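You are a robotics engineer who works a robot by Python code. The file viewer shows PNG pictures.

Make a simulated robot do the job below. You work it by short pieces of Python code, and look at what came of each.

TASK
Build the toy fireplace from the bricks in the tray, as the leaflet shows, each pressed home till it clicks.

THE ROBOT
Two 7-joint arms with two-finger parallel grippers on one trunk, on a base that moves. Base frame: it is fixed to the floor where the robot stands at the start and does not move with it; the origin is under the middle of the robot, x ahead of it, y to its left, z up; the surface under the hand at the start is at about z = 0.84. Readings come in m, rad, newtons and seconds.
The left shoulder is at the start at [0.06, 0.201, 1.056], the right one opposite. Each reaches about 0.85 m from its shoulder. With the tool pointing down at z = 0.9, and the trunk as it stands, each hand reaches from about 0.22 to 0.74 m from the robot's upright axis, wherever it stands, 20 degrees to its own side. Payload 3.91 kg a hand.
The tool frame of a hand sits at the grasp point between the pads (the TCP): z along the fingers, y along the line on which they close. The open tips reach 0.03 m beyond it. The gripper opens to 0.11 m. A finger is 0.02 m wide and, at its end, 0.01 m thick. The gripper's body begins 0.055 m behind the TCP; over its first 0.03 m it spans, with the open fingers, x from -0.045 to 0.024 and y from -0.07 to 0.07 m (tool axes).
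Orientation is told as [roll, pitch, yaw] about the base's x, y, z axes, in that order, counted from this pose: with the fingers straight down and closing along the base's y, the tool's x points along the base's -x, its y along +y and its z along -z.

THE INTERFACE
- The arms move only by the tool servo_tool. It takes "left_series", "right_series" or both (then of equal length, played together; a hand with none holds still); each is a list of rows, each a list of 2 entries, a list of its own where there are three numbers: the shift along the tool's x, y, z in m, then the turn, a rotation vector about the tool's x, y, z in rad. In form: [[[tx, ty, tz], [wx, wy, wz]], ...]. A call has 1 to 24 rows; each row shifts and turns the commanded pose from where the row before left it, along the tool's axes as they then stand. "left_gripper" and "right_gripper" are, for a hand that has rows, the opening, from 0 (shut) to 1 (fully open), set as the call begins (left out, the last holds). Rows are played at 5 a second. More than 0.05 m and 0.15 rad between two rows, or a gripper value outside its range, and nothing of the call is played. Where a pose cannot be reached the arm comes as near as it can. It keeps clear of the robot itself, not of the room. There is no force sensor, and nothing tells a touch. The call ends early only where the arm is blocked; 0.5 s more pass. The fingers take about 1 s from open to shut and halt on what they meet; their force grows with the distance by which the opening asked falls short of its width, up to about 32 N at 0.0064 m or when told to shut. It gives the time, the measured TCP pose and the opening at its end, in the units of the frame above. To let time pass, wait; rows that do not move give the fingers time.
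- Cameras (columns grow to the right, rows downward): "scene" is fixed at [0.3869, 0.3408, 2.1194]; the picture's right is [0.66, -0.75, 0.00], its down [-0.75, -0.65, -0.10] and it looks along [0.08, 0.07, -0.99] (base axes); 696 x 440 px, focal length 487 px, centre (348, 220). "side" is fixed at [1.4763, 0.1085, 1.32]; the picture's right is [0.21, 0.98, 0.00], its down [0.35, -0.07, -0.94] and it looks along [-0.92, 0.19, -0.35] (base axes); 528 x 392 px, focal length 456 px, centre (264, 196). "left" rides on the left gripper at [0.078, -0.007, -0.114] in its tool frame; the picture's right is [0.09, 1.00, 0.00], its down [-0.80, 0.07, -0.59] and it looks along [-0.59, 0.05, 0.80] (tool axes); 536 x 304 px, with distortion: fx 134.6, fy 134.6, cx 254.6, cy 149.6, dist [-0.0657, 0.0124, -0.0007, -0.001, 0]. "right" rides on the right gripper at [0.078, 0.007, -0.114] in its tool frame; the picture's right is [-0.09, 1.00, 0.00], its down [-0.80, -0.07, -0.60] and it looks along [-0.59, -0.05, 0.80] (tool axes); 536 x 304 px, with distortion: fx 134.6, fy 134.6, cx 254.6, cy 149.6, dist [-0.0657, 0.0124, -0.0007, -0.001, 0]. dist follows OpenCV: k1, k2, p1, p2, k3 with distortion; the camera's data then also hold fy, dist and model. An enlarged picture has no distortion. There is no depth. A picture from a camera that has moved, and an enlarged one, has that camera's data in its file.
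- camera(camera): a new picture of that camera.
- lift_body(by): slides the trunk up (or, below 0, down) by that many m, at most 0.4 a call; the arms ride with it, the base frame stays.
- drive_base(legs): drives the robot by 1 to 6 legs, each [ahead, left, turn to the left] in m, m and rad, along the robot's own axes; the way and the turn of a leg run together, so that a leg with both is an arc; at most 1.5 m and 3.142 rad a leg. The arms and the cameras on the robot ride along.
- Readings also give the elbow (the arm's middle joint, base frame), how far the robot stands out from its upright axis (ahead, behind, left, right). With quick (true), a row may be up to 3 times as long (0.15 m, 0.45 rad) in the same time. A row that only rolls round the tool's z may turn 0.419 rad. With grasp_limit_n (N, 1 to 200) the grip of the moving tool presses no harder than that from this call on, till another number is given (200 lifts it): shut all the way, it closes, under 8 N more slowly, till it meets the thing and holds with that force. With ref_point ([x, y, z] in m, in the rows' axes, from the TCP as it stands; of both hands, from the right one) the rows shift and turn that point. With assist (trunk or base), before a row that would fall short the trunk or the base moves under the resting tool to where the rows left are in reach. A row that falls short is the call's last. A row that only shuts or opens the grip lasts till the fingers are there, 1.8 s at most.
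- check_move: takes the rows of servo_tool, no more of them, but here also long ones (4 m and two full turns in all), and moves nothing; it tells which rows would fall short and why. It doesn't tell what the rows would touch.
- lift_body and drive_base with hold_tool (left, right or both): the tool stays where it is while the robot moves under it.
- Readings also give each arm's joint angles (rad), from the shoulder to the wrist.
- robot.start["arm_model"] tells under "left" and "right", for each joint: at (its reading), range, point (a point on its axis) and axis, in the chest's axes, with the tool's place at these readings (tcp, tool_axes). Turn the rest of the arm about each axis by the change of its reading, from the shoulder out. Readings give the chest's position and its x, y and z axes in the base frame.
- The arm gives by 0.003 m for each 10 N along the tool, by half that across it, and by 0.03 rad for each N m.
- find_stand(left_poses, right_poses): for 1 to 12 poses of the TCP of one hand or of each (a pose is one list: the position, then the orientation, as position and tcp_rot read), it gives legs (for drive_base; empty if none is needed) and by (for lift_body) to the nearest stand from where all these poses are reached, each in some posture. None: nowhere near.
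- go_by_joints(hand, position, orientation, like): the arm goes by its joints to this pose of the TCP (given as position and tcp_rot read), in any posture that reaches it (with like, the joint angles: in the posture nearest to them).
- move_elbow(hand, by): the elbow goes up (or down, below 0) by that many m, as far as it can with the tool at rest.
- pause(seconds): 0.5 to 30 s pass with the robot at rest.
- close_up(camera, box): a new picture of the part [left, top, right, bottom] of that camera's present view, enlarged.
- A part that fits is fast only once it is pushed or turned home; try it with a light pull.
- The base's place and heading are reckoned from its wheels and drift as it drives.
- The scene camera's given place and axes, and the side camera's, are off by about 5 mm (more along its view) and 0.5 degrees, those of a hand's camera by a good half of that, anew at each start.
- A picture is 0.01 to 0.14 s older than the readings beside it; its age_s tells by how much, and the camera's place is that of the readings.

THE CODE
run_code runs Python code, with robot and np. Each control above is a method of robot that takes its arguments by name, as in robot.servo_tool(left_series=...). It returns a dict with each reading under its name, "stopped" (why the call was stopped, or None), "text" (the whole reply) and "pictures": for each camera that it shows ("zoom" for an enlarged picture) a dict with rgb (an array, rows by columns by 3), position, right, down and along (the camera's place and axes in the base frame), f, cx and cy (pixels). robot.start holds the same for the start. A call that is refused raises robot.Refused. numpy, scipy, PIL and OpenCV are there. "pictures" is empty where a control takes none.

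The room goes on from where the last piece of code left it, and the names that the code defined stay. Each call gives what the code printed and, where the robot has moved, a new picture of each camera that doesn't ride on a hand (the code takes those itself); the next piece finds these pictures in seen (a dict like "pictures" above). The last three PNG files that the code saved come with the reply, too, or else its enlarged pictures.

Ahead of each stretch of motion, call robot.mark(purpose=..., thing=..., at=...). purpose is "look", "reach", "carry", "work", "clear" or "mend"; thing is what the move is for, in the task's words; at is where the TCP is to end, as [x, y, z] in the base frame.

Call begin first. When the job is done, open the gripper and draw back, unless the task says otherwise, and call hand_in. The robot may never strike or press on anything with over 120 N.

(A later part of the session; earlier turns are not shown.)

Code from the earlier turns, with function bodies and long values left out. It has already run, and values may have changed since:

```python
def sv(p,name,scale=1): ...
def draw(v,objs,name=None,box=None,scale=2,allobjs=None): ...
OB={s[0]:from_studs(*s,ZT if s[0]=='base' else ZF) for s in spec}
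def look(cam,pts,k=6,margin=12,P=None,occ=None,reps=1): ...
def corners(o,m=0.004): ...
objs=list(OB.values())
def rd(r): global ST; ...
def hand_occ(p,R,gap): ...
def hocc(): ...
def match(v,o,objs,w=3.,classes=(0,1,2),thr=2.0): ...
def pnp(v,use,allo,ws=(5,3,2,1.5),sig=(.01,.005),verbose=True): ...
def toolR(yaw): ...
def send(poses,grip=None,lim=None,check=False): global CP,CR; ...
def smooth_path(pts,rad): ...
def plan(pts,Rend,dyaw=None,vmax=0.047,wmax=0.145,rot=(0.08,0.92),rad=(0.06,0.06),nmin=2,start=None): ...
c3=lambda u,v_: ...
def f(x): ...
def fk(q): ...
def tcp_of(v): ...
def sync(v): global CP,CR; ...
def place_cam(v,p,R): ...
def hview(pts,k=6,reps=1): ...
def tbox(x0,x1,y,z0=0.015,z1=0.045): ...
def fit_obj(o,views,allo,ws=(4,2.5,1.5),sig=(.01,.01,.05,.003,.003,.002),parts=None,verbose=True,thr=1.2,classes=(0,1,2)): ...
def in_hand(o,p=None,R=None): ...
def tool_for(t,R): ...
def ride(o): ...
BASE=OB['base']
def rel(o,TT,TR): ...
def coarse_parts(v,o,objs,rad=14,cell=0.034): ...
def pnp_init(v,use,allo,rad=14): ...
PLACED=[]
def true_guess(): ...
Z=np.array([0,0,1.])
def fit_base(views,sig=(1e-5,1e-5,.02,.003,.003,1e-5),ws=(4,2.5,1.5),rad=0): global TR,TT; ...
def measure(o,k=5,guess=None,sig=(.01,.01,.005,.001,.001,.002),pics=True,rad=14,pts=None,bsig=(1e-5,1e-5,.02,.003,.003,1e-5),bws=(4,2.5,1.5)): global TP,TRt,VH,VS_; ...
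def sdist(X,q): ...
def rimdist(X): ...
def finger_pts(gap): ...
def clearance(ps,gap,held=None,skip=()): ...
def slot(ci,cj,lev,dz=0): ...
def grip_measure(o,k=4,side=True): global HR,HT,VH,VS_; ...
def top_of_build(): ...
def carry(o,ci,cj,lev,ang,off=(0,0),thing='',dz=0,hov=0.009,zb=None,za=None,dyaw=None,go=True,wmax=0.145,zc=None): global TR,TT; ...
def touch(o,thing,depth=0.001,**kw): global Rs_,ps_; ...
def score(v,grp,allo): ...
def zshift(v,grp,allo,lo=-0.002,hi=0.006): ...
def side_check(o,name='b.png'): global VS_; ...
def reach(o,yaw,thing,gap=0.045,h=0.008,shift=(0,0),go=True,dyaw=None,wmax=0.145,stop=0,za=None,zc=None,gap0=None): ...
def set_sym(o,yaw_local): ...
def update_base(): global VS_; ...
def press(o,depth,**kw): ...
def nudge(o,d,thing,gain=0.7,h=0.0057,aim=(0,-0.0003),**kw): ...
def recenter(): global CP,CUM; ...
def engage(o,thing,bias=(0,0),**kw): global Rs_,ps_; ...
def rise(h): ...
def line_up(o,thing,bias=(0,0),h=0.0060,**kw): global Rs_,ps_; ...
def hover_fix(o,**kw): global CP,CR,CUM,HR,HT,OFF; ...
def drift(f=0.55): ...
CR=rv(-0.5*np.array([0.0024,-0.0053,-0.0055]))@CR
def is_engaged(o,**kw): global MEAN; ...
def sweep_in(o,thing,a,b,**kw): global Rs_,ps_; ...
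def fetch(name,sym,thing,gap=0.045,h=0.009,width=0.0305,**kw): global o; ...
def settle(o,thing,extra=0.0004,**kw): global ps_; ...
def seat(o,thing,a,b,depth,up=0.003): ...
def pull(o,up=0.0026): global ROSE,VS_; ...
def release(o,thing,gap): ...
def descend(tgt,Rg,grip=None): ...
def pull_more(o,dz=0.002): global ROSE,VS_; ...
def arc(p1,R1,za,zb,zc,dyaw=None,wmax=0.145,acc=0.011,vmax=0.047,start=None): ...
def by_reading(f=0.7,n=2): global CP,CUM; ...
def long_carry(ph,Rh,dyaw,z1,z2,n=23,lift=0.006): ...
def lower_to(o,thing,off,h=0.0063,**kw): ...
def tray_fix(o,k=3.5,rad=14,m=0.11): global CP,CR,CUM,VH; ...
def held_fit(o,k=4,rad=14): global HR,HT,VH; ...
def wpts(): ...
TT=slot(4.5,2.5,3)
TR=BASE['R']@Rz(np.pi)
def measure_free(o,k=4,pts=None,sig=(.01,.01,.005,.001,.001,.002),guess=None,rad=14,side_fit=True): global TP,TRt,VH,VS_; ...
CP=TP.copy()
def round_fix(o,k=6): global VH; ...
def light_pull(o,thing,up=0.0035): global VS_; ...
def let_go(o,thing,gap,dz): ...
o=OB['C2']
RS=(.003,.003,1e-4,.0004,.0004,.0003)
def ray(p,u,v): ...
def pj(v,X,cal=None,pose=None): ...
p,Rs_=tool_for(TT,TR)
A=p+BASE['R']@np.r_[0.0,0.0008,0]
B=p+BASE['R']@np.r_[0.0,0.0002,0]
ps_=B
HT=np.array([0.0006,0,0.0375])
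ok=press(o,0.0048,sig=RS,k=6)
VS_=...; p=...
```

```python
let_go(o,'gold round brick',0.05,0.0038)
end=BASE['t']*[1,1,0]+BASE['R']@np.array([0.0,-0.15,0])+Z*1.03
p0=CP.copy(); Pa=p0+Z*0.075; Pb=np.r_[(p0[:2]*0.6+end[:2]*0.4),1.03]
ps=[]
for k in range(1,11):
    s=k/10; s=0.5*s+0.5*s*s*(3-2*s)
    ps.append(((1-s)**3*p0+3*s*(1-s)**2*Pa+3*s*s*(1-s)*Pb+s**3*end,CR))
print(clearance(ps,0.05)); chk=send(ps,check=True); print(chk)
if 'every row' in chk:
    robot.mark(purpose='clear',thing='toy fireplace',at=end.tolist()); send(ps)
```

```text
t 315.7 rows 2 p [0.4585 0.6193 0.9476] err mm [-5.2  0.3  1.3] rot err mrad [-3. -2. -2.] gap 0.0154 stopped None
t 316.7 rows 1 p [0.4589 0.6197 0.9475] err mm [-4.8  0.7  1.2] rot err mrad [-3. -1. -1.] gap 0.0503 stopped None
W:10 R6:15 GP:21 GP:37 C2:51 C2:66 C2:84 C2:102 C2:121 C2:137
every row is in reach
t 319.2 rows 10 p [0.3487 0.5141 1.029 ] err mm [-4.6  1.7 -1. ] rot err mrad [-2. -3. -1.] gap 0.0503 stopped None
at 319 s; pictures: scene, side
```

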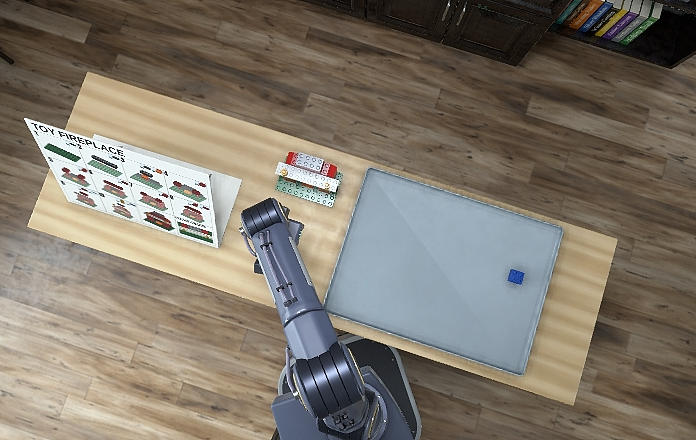

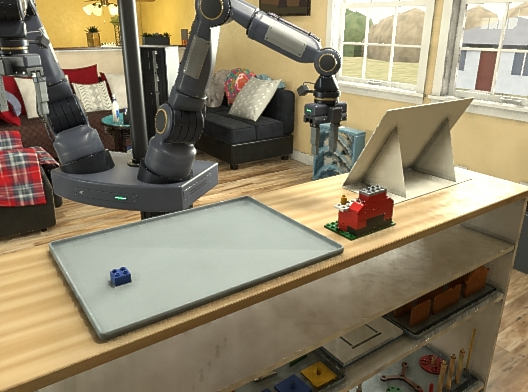

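```python
update_base()
pts=np.vstack([corners(BASE,0.015)]+[corners(q,0.01) for q in PLACED])
V1=look('scene',pts,k=6); sv(V1['rgb'],'p1.png',2)
V2=look('side',pts,k=6); sv((255*(V2['rgb']/255.)**0.75).astype(np.uint8),'p2.png',2)
V3=look('left',pts,k=6); sv((255*(V3['rgb'][::-1,::-1]/255.)**0.8).astype(np.uint8),'p3.png',2)
for q in PLACED:
    print(q['name'],zshift(VS_,[q],objs,lo=-0.002,hi=0.005)[:2] if q['name'] not in('O','Q1','Q2','C2') else 'hidden',end='; ')
print(len(PLACED))
```

```text
fit base rot mrad [ 0.  -0.   5.7] pos mm [ 0.67 -0.11  0.  ] n [('side', 467), ('side', 40), ('side', 66), ('side', 40)] med 0.35 sd [0.01 0.01 1.05 0.07 0.06 0.01]
base [0.4913 0.5703 0.8388] -66.56
K3 (np.float64(0.2), np.float64(0.4)); K1 (np.float64(0.0), np.float64(0.0)); K2 (np.float64(-0.4), np.float64(0.2)); O hidden; Q1 hidden; Q4 (np.float64(-0.8), np.float64(0.6)); R2 (np.float64(0.6), np.float64(0.8)); R3 (np.float64(0.4), np.float64(0.0)); R1 (np.float64(-1.0), np.float64(-0.8)); R4 (np.float64(0.6), np.float64(0.4)); Q2 hidden; Q3 (np.float64(-0.4), np.float64(-0.6)); S1 (np.float64(0.2), np.float64(-1.0)); R5 (np.float64(1.0), np.float64(0.8)); S2 (np.float64(0.4), np.float64(-0.2)); W (np.float64(0.0), np.float64(0.2)); R6 (np.float64(0.4), np.float64(-0.2)); GP (np.float64(0.2), np.float64(-0.2)); C1 (np.float64(0.0), np.float64(0.2)); C2 hidden; 20
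at 319 s; pictures: p1.png, p2.png, p3.png
```

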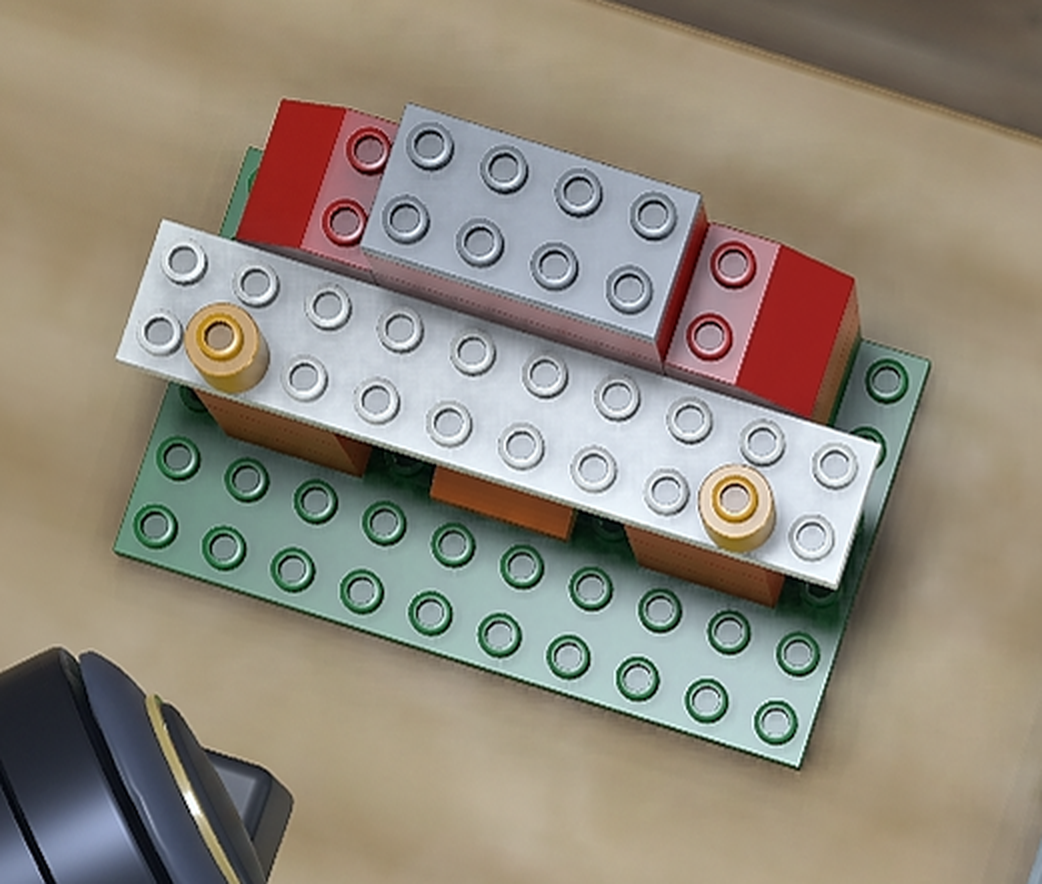

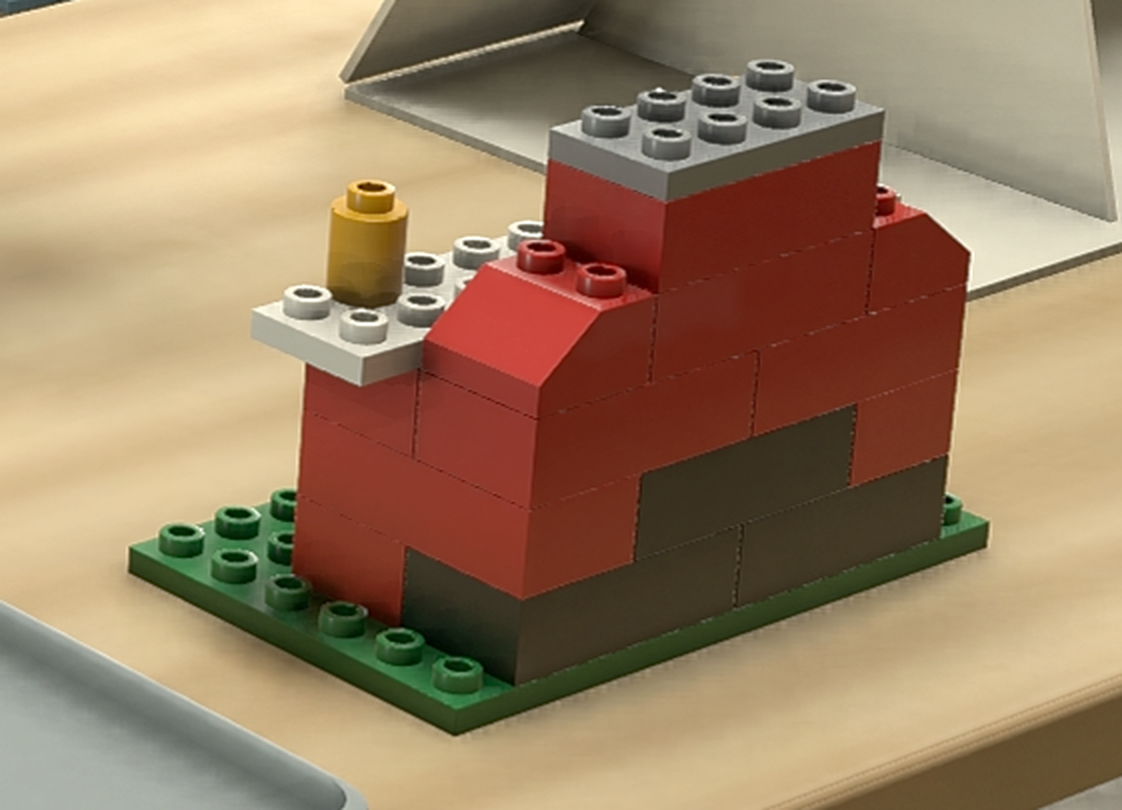

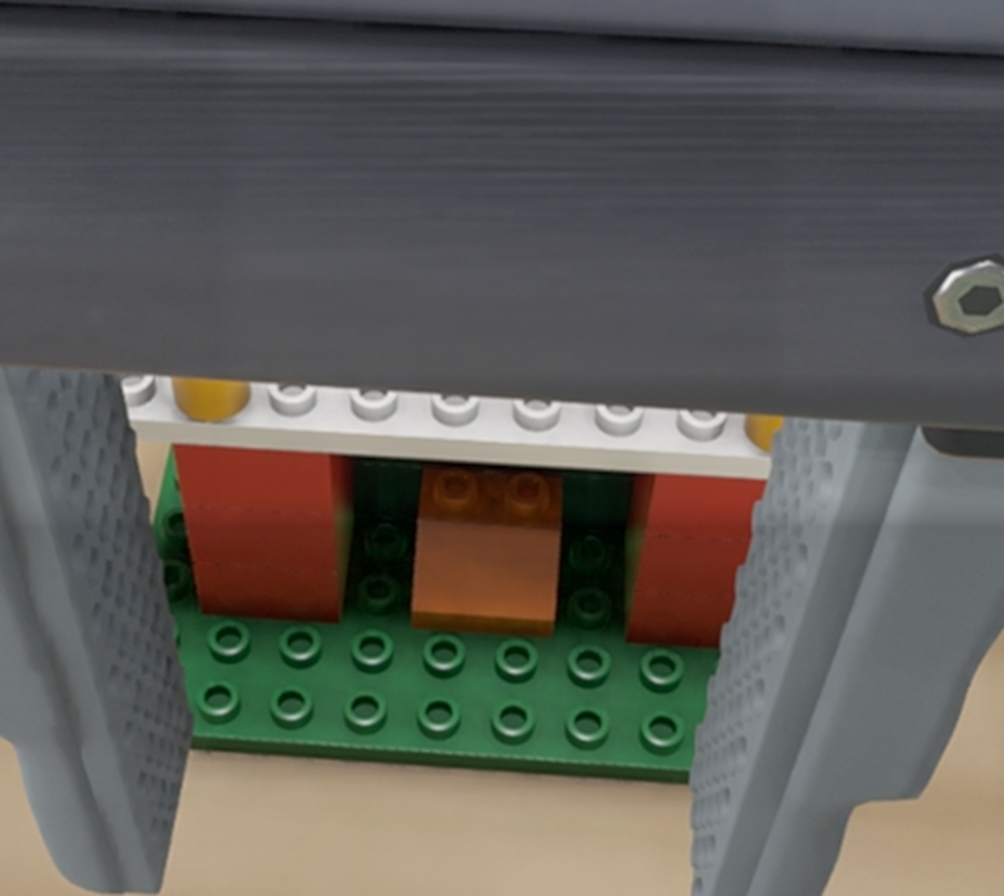

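Request:
hand_in()

```text
Handed in.
```

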